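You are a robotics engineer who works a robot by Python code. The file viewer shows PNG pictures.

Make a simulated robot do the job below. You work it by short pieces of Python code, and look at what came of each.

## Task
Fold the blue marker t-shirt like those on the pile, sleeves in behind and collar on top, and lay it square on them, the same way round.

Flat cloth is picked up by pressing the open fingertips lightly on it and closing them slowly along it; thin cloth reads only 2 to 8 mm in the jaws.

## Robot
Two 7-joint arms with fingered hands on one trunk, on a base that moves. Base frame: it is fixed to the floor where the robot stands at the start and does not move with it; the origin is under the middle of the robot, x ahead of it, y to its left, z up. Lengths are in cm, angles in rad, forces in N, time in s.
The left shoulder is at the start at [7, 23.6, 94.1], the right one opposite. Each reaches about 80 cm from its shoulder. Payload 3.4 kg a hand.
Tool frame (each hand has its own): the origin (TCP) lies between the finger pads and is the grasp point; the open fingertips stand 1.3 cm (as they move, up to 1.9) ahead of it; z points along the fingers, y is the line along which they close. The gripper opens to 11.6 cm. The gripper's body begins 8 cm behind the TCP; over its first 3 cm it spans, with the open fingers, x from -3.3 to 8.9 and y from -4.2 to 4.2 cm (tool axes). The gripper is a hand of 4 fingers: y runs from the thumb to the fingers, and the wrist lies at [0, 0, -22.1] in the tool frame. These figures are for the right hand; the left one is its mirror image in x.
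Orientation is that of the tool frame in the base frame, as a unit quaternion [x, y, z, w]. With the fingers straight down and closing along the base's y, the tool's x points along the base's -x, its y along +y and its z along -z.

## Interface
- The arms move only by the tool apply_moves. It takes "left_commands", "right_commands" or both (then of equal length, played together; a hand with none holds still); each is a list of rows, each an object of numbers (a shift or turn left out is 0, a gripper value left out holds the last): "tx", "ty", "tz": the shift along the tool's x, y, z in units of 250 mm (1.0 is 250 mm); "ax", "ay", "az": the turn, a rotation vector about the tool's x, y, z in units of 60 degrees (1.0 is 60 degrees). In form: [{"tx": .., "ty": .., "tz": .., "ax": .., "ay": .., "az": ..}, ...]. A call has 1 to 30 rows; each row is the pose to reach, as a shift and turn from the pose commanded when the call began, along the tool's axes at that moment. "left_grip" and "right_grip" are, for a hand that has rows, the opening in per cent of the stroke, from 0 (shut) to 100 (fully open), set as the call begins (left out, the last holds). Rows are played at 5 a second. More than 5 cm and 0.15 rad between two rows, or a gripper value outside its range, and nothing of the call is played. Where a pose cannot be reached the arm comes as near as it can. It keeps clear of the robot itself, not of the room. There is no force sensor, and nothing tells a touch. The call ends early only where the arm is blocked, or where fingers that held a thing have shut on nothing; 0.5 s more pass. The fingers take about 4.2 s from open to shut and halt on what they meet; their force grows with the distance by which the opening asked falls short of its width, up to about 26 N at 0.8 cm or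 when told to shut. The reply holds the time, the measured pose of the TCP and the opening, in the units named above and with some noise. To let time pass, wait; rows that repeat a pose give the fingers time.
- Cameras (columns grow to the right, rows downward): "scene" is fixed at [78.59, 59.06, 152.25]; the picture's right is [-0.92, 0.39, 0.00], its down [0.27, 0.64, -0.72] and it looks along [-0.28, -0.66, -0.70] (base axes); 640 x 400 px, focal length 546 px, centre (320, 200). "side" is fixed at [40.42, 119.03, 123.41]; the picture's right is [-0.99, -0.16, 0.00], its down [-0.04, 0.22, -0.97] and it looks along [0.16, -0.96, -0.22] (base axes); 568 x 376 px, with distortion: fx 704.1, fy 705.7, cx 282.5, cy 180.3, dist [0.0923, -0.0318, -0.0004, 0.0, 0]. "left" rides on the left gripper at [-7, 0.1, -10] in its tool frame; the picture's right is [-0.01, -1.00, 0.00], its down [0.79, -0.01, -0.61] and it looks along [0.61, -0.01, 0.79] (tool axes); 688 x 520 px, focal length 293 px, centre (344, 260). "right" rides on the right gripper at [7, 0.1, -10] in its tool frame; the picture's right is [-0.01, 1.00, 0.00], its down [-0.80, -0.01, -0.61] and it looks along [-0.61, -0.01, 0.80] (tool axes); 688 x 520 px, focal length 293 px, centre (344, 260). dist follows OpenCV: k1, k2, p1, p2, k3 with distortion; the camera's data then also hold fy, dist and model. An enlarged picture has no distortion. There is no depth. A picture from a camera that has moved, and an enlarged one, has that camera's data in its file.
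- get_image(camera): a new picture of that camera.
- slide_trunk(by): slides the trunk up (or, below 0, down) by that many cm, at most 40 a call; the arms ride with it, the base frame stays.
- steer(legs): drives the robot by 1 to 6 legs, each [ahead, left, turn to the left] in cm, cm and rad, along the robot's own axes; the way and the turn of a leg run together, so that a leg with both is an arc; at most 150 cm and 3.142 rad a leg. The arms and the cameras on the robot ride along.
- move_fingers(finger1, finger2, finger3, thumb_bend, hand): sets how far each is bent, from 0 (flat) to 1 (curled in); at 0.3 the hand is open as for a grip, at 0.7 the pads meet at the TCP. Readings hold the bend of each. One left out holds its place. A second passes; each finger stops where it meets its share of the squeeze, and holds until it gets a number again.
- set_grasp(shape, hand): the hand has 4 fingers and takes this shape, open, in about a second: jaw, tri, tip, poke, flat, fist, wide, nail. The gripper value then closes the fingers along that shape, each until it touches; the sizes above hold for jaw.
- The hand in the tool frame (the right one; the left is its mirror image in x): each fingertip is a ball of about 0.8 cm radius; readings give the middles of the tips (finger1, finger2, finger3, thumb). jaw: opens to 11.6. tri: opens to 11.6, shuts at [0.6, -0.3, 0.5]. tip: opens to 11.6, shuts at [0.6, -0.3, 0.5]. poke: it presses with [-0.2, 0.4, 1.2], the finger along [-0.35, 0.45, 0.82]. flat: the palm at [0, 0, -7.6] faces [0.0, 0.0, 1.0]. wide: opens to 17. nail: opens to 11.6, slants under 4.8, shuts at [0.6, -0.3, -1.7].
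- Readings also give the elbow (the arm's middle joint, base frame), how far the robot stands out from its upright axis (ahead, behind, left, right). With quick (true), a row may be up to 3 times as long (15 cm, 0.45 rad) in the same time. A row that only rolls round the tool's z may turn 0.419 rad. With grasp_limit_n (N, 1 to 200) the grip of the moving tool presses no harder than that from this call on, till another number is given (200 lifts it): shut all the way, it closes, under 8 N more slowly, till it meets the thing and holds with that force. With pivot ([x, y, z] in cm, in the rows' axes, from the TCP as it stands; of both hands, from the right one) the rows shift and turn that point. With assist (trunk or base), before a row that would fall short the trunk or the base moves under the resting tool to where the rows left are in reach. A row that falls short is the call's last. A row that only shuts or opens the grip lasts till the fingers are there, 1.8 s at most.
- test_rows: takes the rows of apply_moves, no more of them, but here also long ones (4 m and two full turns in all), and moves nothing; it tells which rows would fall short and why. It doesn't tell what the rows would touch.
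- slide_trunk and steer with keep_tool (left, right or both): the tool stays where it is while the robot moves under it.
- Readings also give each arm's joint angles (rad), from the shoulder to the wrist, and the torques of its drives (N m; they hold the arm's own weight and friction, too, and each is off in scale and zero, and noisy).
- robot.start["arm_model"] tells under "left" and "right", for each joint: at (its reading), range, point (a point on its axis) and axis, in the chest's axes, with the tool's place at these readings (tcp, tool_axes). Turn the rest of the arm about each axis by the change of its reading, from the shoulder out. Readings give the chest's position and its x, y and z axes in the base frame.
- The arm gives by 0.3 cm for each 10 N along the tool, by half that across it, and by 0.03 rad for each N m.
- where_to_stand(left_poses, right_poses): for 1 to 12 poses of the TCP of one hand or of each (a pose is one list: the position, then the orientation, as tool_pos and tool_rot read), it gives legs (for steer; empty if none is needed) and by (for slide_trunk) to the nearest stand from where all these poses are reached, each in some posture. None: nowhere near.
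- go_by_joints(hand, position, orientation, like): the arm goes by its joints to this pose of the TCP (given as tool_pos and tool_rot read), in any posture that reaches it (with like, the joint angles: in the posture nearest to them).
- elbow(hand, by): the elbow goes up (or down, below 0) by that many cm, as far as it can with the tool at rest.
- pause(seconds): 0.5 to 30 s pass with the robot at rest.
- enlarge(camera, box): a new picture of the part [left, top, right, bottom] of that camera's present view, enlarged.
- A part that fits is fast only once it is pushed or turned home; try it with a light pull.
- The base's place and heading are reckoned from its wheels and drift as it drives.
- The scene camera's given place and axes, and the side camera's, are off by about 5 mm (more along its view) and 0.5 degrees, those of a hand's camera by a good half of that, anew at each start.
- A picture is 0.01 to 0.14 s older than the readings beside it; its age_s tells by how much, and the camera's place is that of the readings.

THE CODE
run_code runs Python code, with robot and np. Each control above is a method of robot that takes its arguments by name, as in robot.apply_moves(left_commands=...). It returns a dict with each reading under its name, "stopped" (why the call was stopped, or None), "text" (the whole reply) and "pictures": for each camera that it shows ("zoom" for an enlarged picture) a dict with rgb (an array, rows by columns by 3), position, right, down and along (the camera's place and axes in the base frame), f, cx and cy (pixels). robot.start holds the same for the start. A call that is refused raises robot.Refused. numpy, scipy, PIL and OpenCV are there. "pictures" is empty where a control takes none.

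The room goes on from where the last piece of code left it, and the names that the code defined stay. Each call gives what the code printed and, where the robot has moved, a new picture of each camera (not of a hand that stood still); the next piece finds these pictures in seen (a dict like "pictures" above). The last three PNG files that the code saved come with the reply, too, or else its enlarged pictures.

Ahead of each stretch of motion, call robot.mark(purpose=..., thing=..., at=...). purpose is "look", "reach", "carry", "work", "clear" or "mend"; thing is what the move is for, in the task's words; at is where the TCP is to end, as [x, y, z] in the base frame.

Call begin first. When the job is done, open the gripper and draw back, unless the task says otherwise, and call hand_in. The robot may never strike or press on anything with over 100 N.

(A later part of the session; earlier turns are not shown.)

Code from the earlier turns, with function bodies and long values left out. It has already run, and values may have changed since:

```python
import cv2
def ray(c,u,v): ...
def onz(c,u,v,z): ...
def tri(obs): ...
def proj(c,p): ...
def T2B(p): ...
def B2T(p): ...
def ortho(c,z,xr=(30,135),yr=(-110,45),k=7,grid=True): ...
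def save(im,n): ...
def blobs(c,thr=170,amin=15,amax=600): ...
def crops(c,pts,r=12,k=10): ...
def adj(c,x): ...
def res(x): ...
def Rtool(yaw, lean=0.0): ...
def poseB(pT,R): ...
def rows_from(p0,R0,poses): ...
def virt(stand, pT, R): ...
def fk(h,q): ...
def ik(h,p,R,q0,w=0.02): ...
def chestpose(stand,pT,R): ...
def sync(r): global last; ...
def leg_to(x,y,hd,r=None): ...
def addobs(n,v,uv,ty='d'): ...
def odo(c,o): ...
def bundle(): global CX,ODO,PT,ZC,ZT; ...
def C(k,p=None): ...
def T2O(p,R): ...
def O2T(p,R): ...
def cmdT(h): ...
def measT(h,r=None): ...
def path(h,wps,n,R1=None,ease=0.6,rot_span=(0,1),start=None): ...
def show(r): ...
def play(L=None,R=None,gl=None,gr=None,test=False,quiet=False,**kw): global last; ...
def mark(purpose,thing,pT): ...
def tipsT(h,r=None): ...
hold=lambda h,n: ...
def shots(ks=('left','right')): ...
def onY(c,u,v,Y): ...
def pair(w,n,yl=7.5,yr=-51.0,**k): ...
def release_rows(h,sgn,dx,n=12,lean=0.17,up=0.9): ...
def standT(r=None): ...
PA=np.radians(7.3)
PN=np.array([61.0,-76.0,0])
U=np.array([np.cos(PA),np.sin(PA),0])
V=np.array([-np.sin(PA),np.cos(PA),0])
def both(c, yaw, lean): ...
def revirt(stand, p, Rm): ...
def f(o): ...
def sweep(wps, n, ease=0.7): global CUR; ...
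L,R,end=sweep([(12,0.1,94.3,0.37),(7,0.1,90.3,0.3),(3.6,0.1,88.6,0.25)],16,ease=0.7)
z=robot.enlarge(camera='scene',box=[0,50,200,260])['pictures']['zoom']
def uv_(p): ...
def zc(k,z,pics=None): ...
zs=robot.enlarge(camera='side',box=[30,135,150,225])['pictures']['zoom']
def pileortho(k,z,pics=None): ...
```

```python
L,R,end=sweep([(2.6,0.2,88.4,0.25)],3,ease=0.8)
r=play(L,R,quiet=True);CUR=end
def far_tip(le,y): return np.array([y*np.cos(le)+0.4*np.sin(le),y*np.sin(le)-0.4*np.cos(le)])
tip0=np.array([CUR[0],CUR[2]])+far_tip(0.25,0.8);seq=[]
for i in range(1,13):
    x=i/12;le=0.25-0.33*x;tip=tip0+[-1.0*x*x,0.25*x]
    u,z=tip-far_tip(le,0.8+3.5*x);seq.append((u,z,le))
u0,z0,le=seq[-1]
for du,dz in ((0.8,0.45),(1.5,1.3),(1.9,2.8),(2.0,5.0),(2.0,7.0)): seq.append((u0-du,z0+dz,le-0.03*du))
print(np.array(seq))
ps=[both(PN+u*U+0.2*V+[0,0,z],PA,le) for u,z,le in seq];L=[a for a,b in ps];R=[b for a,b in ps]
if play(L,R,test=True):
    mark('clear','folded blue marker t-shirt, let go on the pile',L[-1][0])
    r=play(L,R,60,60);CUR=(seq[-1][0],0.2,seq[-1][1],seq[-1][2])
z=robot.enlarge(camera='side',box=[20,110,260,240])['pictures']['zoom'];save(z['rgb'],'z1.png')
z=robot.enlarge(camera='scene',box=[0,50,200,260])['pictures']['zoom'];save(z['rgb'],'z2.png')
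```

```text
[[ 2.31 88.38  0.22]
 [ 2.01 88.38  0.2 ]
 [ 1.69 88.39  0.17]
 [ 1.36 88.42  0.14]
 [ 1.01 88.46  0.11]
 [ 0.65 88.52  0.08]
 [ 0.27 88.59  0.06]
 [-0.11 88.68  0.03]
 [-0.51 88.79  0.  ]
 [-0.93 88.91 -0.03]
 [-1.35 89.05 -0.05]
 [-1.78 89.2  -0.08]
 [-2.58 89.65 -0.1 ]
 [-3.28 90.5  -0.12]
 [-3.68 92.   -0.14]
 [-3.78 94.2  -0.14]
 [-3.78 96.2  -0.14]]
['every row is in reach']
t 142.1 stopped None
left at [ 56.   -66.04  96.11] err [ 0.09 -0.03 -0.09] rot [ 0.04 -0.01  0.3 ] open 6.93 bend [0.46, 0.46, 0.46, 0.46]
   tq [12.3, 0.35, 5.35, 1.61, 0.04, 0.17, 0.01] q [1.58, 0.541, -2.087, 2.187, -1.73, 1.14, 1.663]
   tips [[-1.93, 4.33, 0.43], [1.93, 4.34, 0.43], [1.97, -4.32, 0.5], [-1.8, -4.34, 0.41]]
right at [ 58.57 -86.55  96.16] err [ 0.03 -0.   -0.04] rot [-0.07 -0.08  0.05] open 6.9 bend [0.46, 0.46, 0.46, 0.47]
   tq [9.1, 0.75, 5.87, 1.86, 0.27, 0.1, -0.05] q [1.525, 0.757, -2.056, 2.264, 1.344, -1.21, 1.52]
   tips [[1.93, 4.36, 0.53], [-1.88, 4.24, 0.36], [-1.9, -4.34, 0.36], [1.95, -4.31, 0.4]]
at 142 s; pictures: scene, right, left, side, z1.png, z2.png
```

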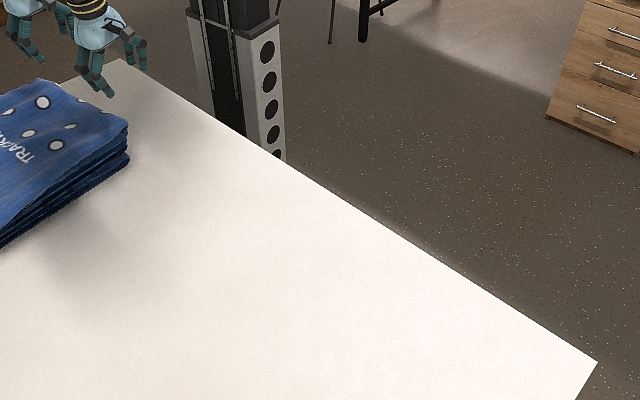

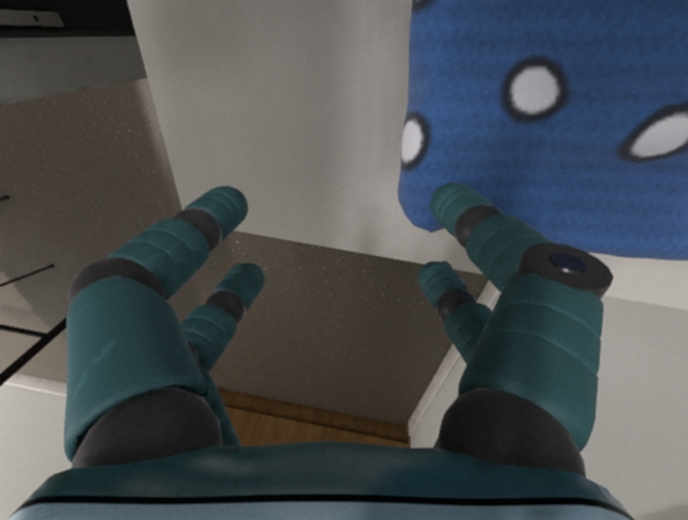

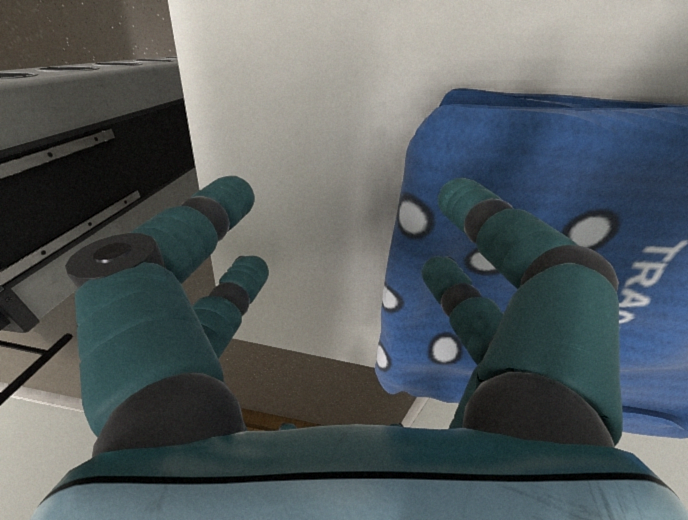

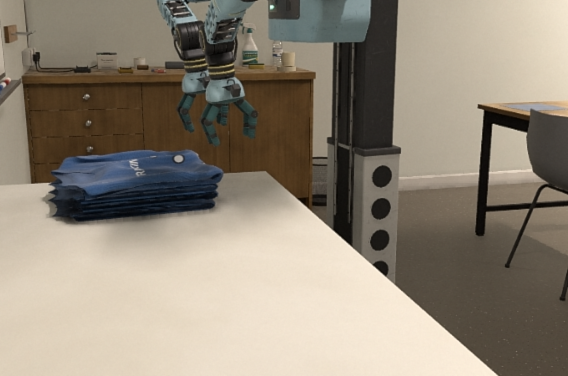

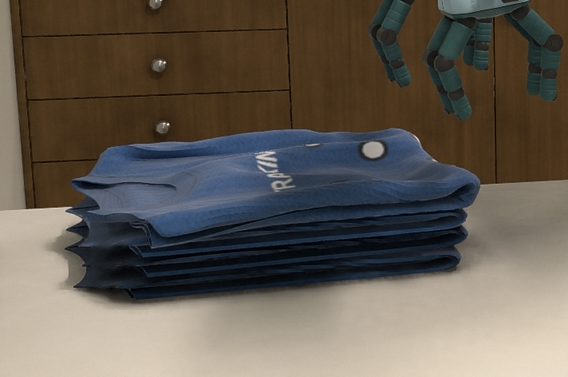

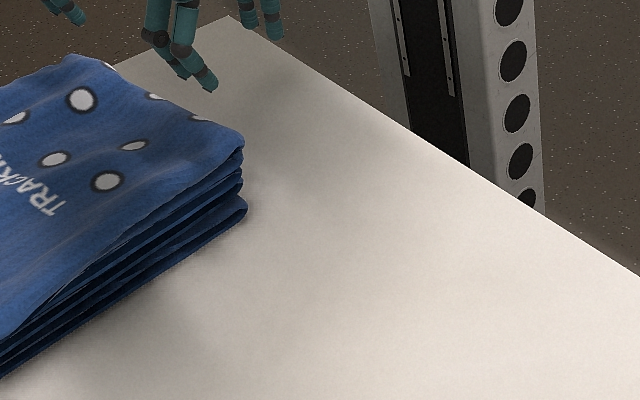

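```python
z=robot.enlarge(camera='left',box=[568,360,688,460])['pictures']['zoom'];save(z['rgb'],'z1.png')
zs=robot.enlarge(camera='side',box=[35,135,145,225])['pictures']['zoom'];save(zs['rgb'],'z2.png')
save(np.hstack([pileortho(k,87.5) for k in ('scene','left','right')]),'pile.png')
for n,o in dict(d7=[(C('scene'),43,102),(C('right'),535,89),(C('left'),444,349)],d5=[(C('scene'),56,145.5),(C('left'),592,229)],cornerR=[(C('scene'),39,78),(C('right'),413,226),(C('left'),388,393)],cornerL=[(C('scene'),128,123),(C('left'),425,118)]).items():
    p,e=tri(o);print(n,uv_(p),e)
```

```text
d7 [ 4.7 -5.5 88.4] [0.09, 0.13, 0.19]
d5 [11.2  7.8 88. ] [0.02, 0.02]
cornerR [  0.1 -13.2  88.9] [0.12, 0.4, 0.45]
cornerL [-0.4 14.  88.8] [0.06, 0.06]
at 142 s; pictures: z1.png, z2.png, pile.png
```

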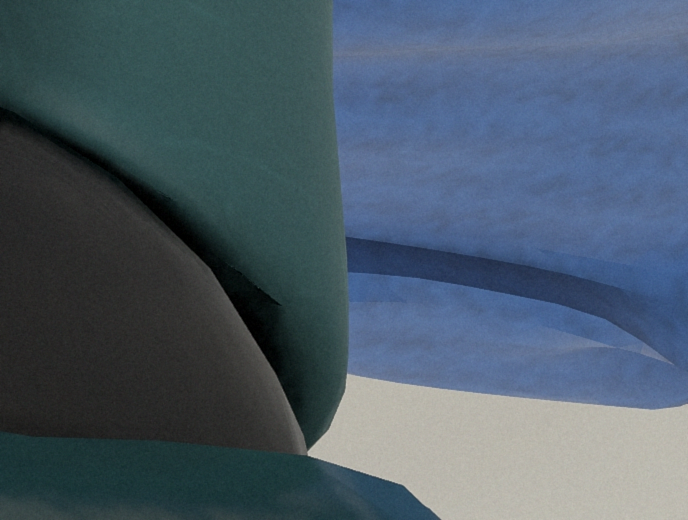

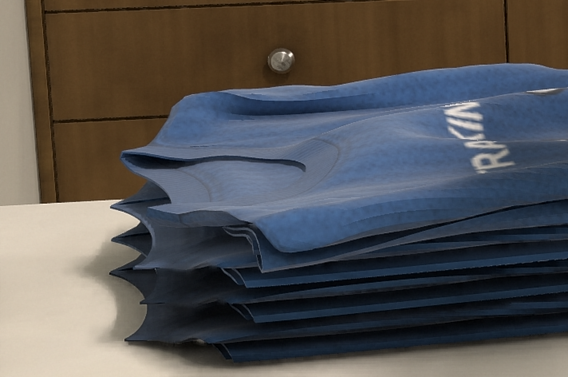

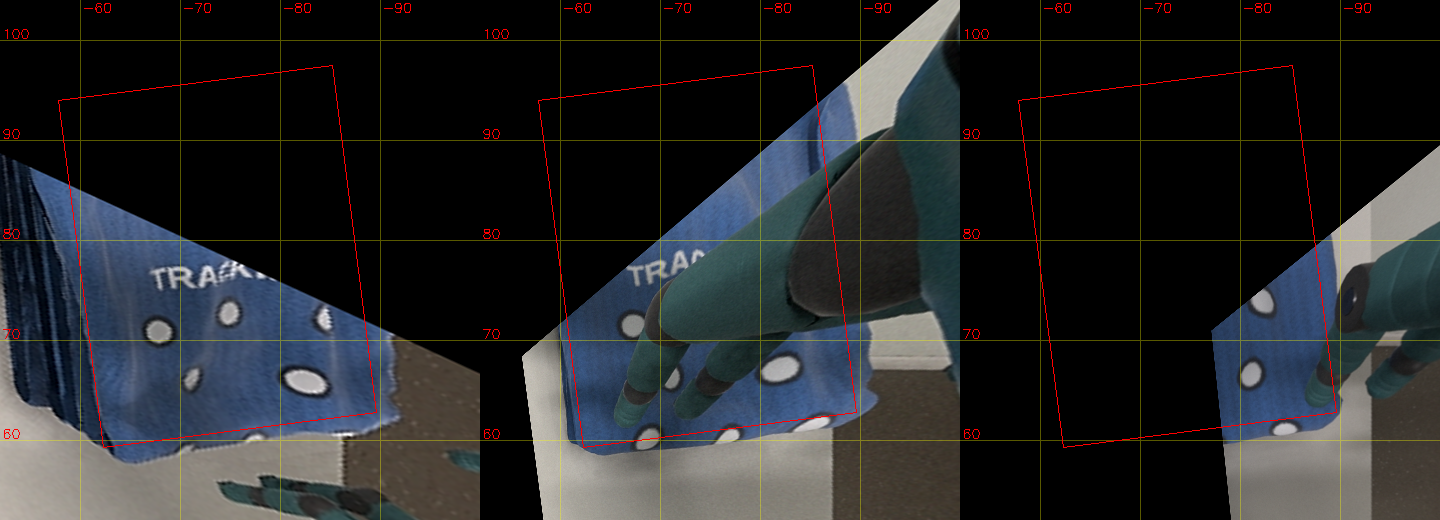

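```python
L,R,end=sweep([(-2.5,0.2,113,0.1)],10,ease=0.9)
if play(L,R,test=True):
    mark('clear','folded blue marker t-shirt, draw back from the pile',L[-1][0])
    r=play(L,R,100,100);CUR=end
now=shots()
save(np.hstack([pileortho(k,88,now) for k in ('left','right')]),'pile.png')
z=robot.enlarge(camera='side',box=[20,120,240,240])['pictures']['zoom'];save(z['rgb'],'z1.png')
```

```text
['right hand would fall short: row 8, 9, 10 (row 8: joint 4 at its end (1 is at the shoulder); short by 0.9 cm and 0.017 rad; the last pose is in reach with the trunk moved by -5.0 cm; with assist the robot looks for a place from which the rows are in reach)']
at 142 s; pictures: scene, side, pile.png, z1.png
```

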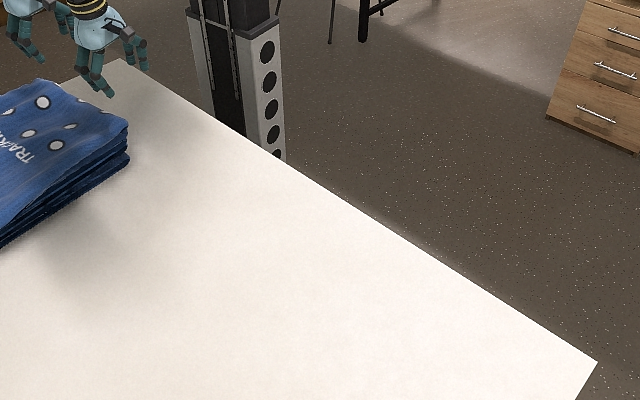

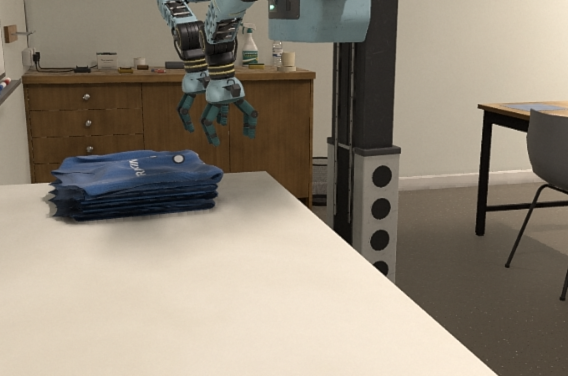

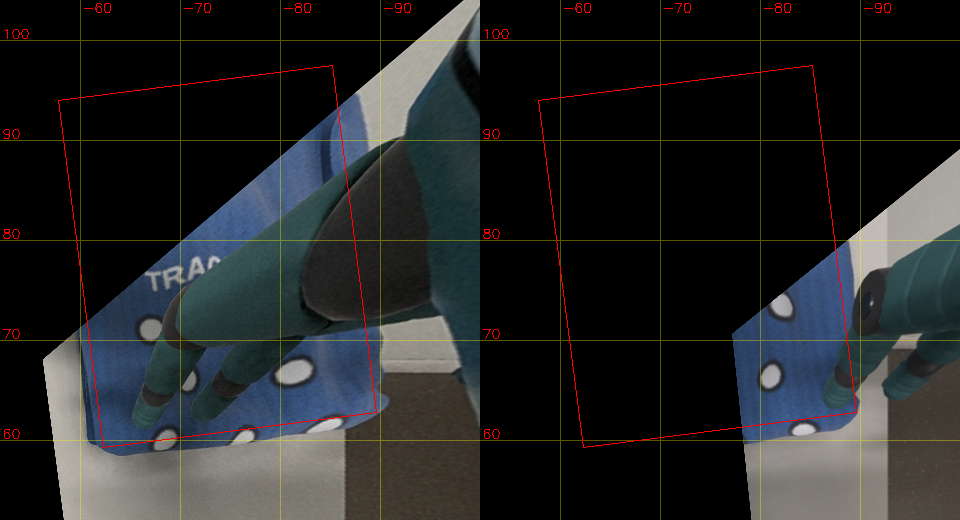

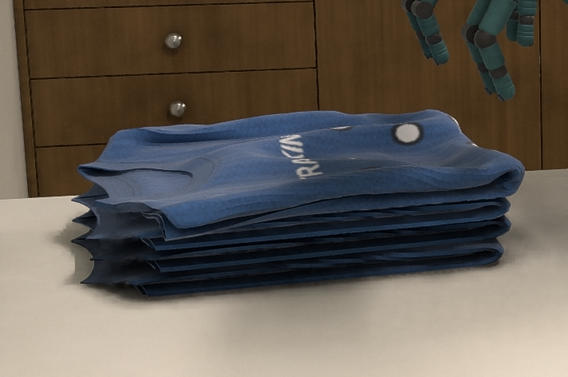

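```python
L,R,end=sweep([(2.5,0.2,117,0.05)],11,ease=0.9)
if play(L,R,test=True):
    mark('clear','folded blue marker t-shirt, draw back from the pile',L[-1][0])
    r=play(L,R,100,100);CUR=end
now=shots()
save(np.hstack([pileortho(k,88,now) for k in ('left','right')]),'pile.png')
z=robot.enlarge(camera='side',box=[20,120,240,240])['pictures']['zoom'];save(z['rgb'],'z1.png')
```

```text
['every row is in reach']
t 144.9 stopped None
left at [ 62.16 -65.31 116.93] err [ 0.02 -0.1  -0.07] rot [-0.19  0.27  0.16] open 11.54 bend [0.3, 0.29, 0.29, 0.3]
   tq [12.13, -0.63, 5.79, -2.07, -0.09, 0.19, 0.03] q [1.979, 0.661, -1.709, 2.222, -1.292, 1.47, 1.541]
   tips [[-1.85, 6.58, 0.49], [1.94, 6.7, 0.5], [1.91, -6.73, 0.5], [-1.89, -6.64, 0.47]]
right at [ 64.78 -85.73 116.92] err [ 0.01  0.02 -0.08] rot [0.07 0.32 0.06] open 11.51 bend [0.3, 0.3, 0.3, 0.3]
   tq [10.14, -0.35, 6.87, -2.31, 0.08, 0.02, -0.05] q [1.955, 0.85, -1.693, 2.299, 1.822, -1.52, 1.417]
   tips [[1.92, 6.64, 0.52], [-1.92, 6.61, 0.54], [-1.95, -6.6, 0.4], [1.91, -6.57, 0.45]]
at 145 s; pictures: scene, right, left, side, pile.png, z1.png
```

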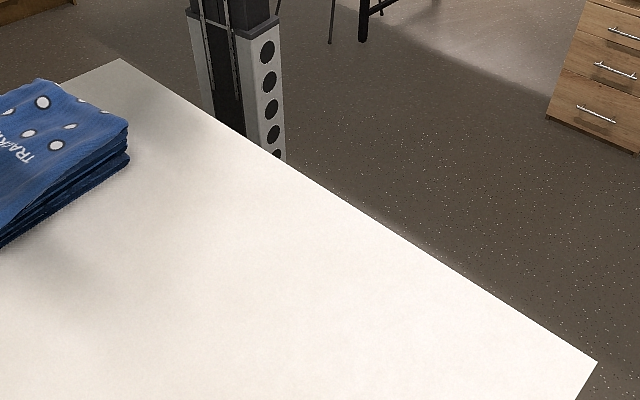

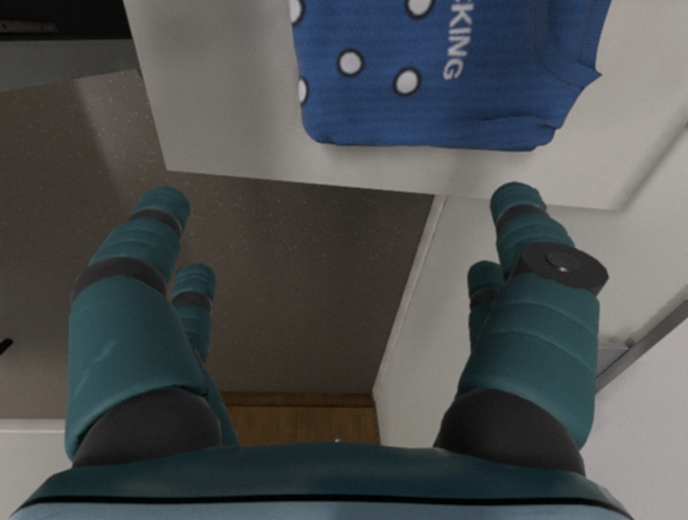

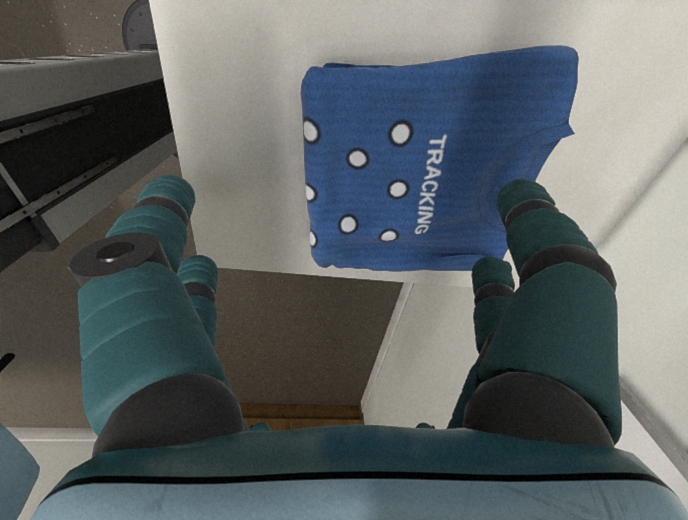

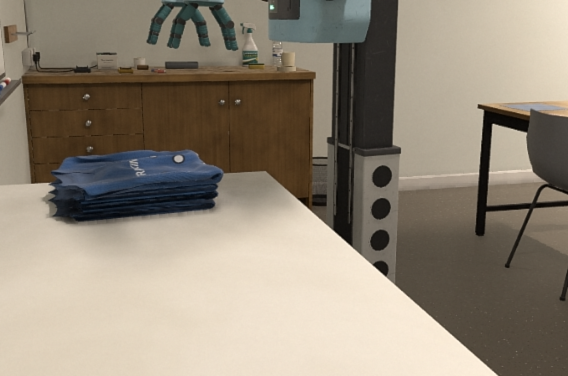

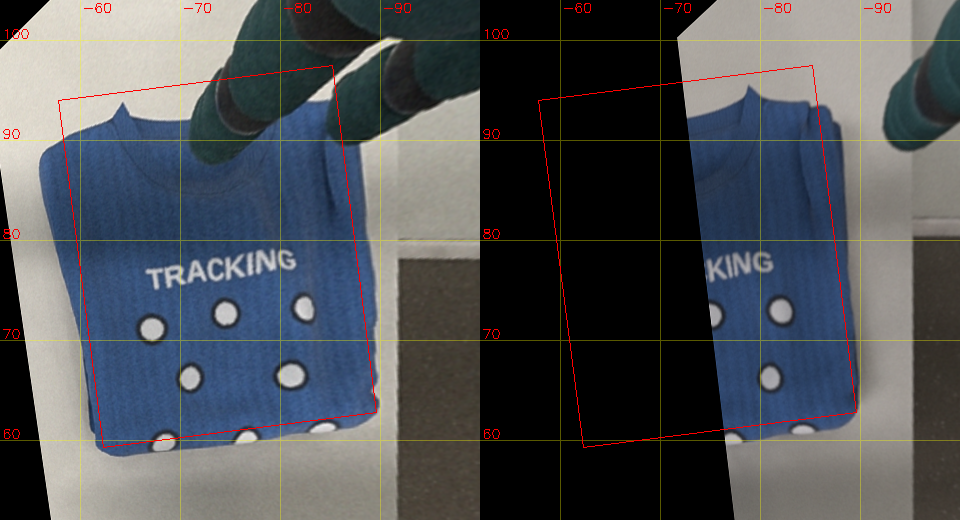

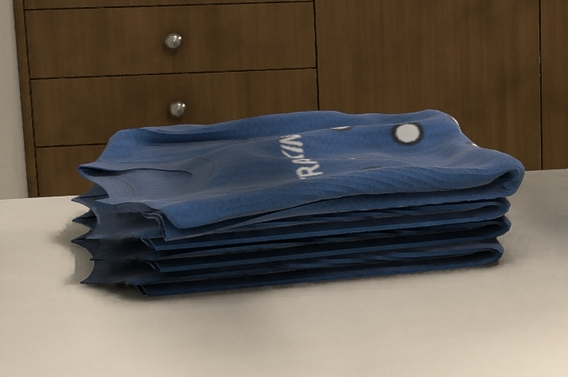

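```python
Pn=dict(seen)
for n,o in dict(shL=[(C('left'),573,47),(C('side'),87,205)],spikeL=[(C('left'),575,132),(C('side'),59,188)],spikeR=[(C('right'),602,74),(C('side'),50.5,185)],dR=[(C('left'),389,235),(C('right'),406,81)],dC=[(C('left'),398,189),(C('right'),420,4)],dL=[(C('left'),401,133),(C('scene'),56,145.5)],edgeR=[(C('left'),430,270),(C('right'),455,149)]).items():
    p,e=tri(o);print(n,uv_(p),e)
for z in (86,87,88): print(z,'L',[uv_(onz(C('left'),u,v,z)).tolist() for u,v in ((330,67),(420,63),(480,53),(540,45))],'R',[uv_(onz(C('right'),u,v,z)).tolist() for u,v in ((330,144),(420,147),(480,150),(530,151))])
z=robot.enlarge(camera='left',box=[280,20,610,290])['pictures']['zoom'];save(z['rgb'],'z1.png')
z=robot.enlarge(camera='right',box=[400,0,640,180])['pictures']['zoom'];save(z['rgb'],'z2.png')
```

```text
shL [30.2 16.7 85.2] [0.88, 0.88]
spikeL [34.4  7.6 86.9] [0.48, 0.48]
spikeR [35.4 -7.2 84.6] [0.96, 0.96]
dR [11.  -7.4 88.6] [0.18, 0.18]
dC [12.1 -0.7 86.5] [0.1, 0.1]
dL [11.2  7.5 87.9] [0.07, 0.07]
edgeR [ 19.1 -15.4  87.6] [0.47, 0.47]
86 L [[2.4, 14.3, 86.0], [12.9, 14.8, 86.0], [19.8, 15.8, 86.0], [26.7, 16.7, 86.0]] R [[2.0, -14.8, 86.0], [14.3, -15.5, 86.0], [22.8, -16.1, 86.0], [30.0, -16.4, 86.0]]
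87 L [[2.4, 14.4, 87.0], [12.7, 14.9, 87.0], [19.4, 15.9, 87.0], [26.1, 16.7, 87.0]] R [[2.0, -14.5, 87.0], [14.0, -15.2, 87.0], [22.3, -15.8, 87.0], [29.3, -16.1, 87.0]]
88 L [[2.4, 14.4, 88.0], [12.4, 14.9, 88.0], [19.0, 15.9, 88.0], [25.5, 16.7, 88.0]] R [[2.0, -14.2, 88.0], [13.7, -14.9, 88.0], [21.8, -15.5, 88.0], [28.6, -15.8, 88.0]]
at 145 s; pictures: z1.png, z2.png
```

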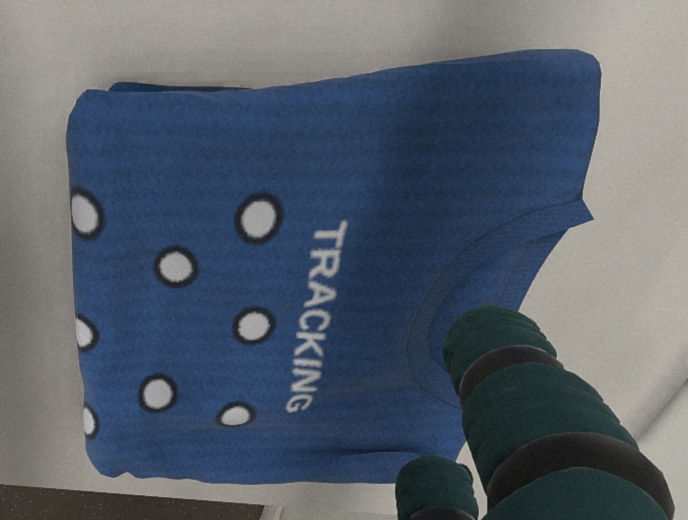

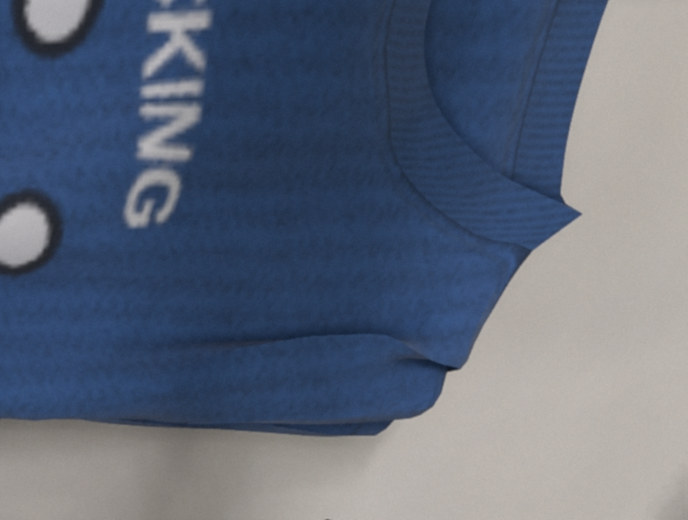

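Request:
hand_in()

```text
Handed in.
```

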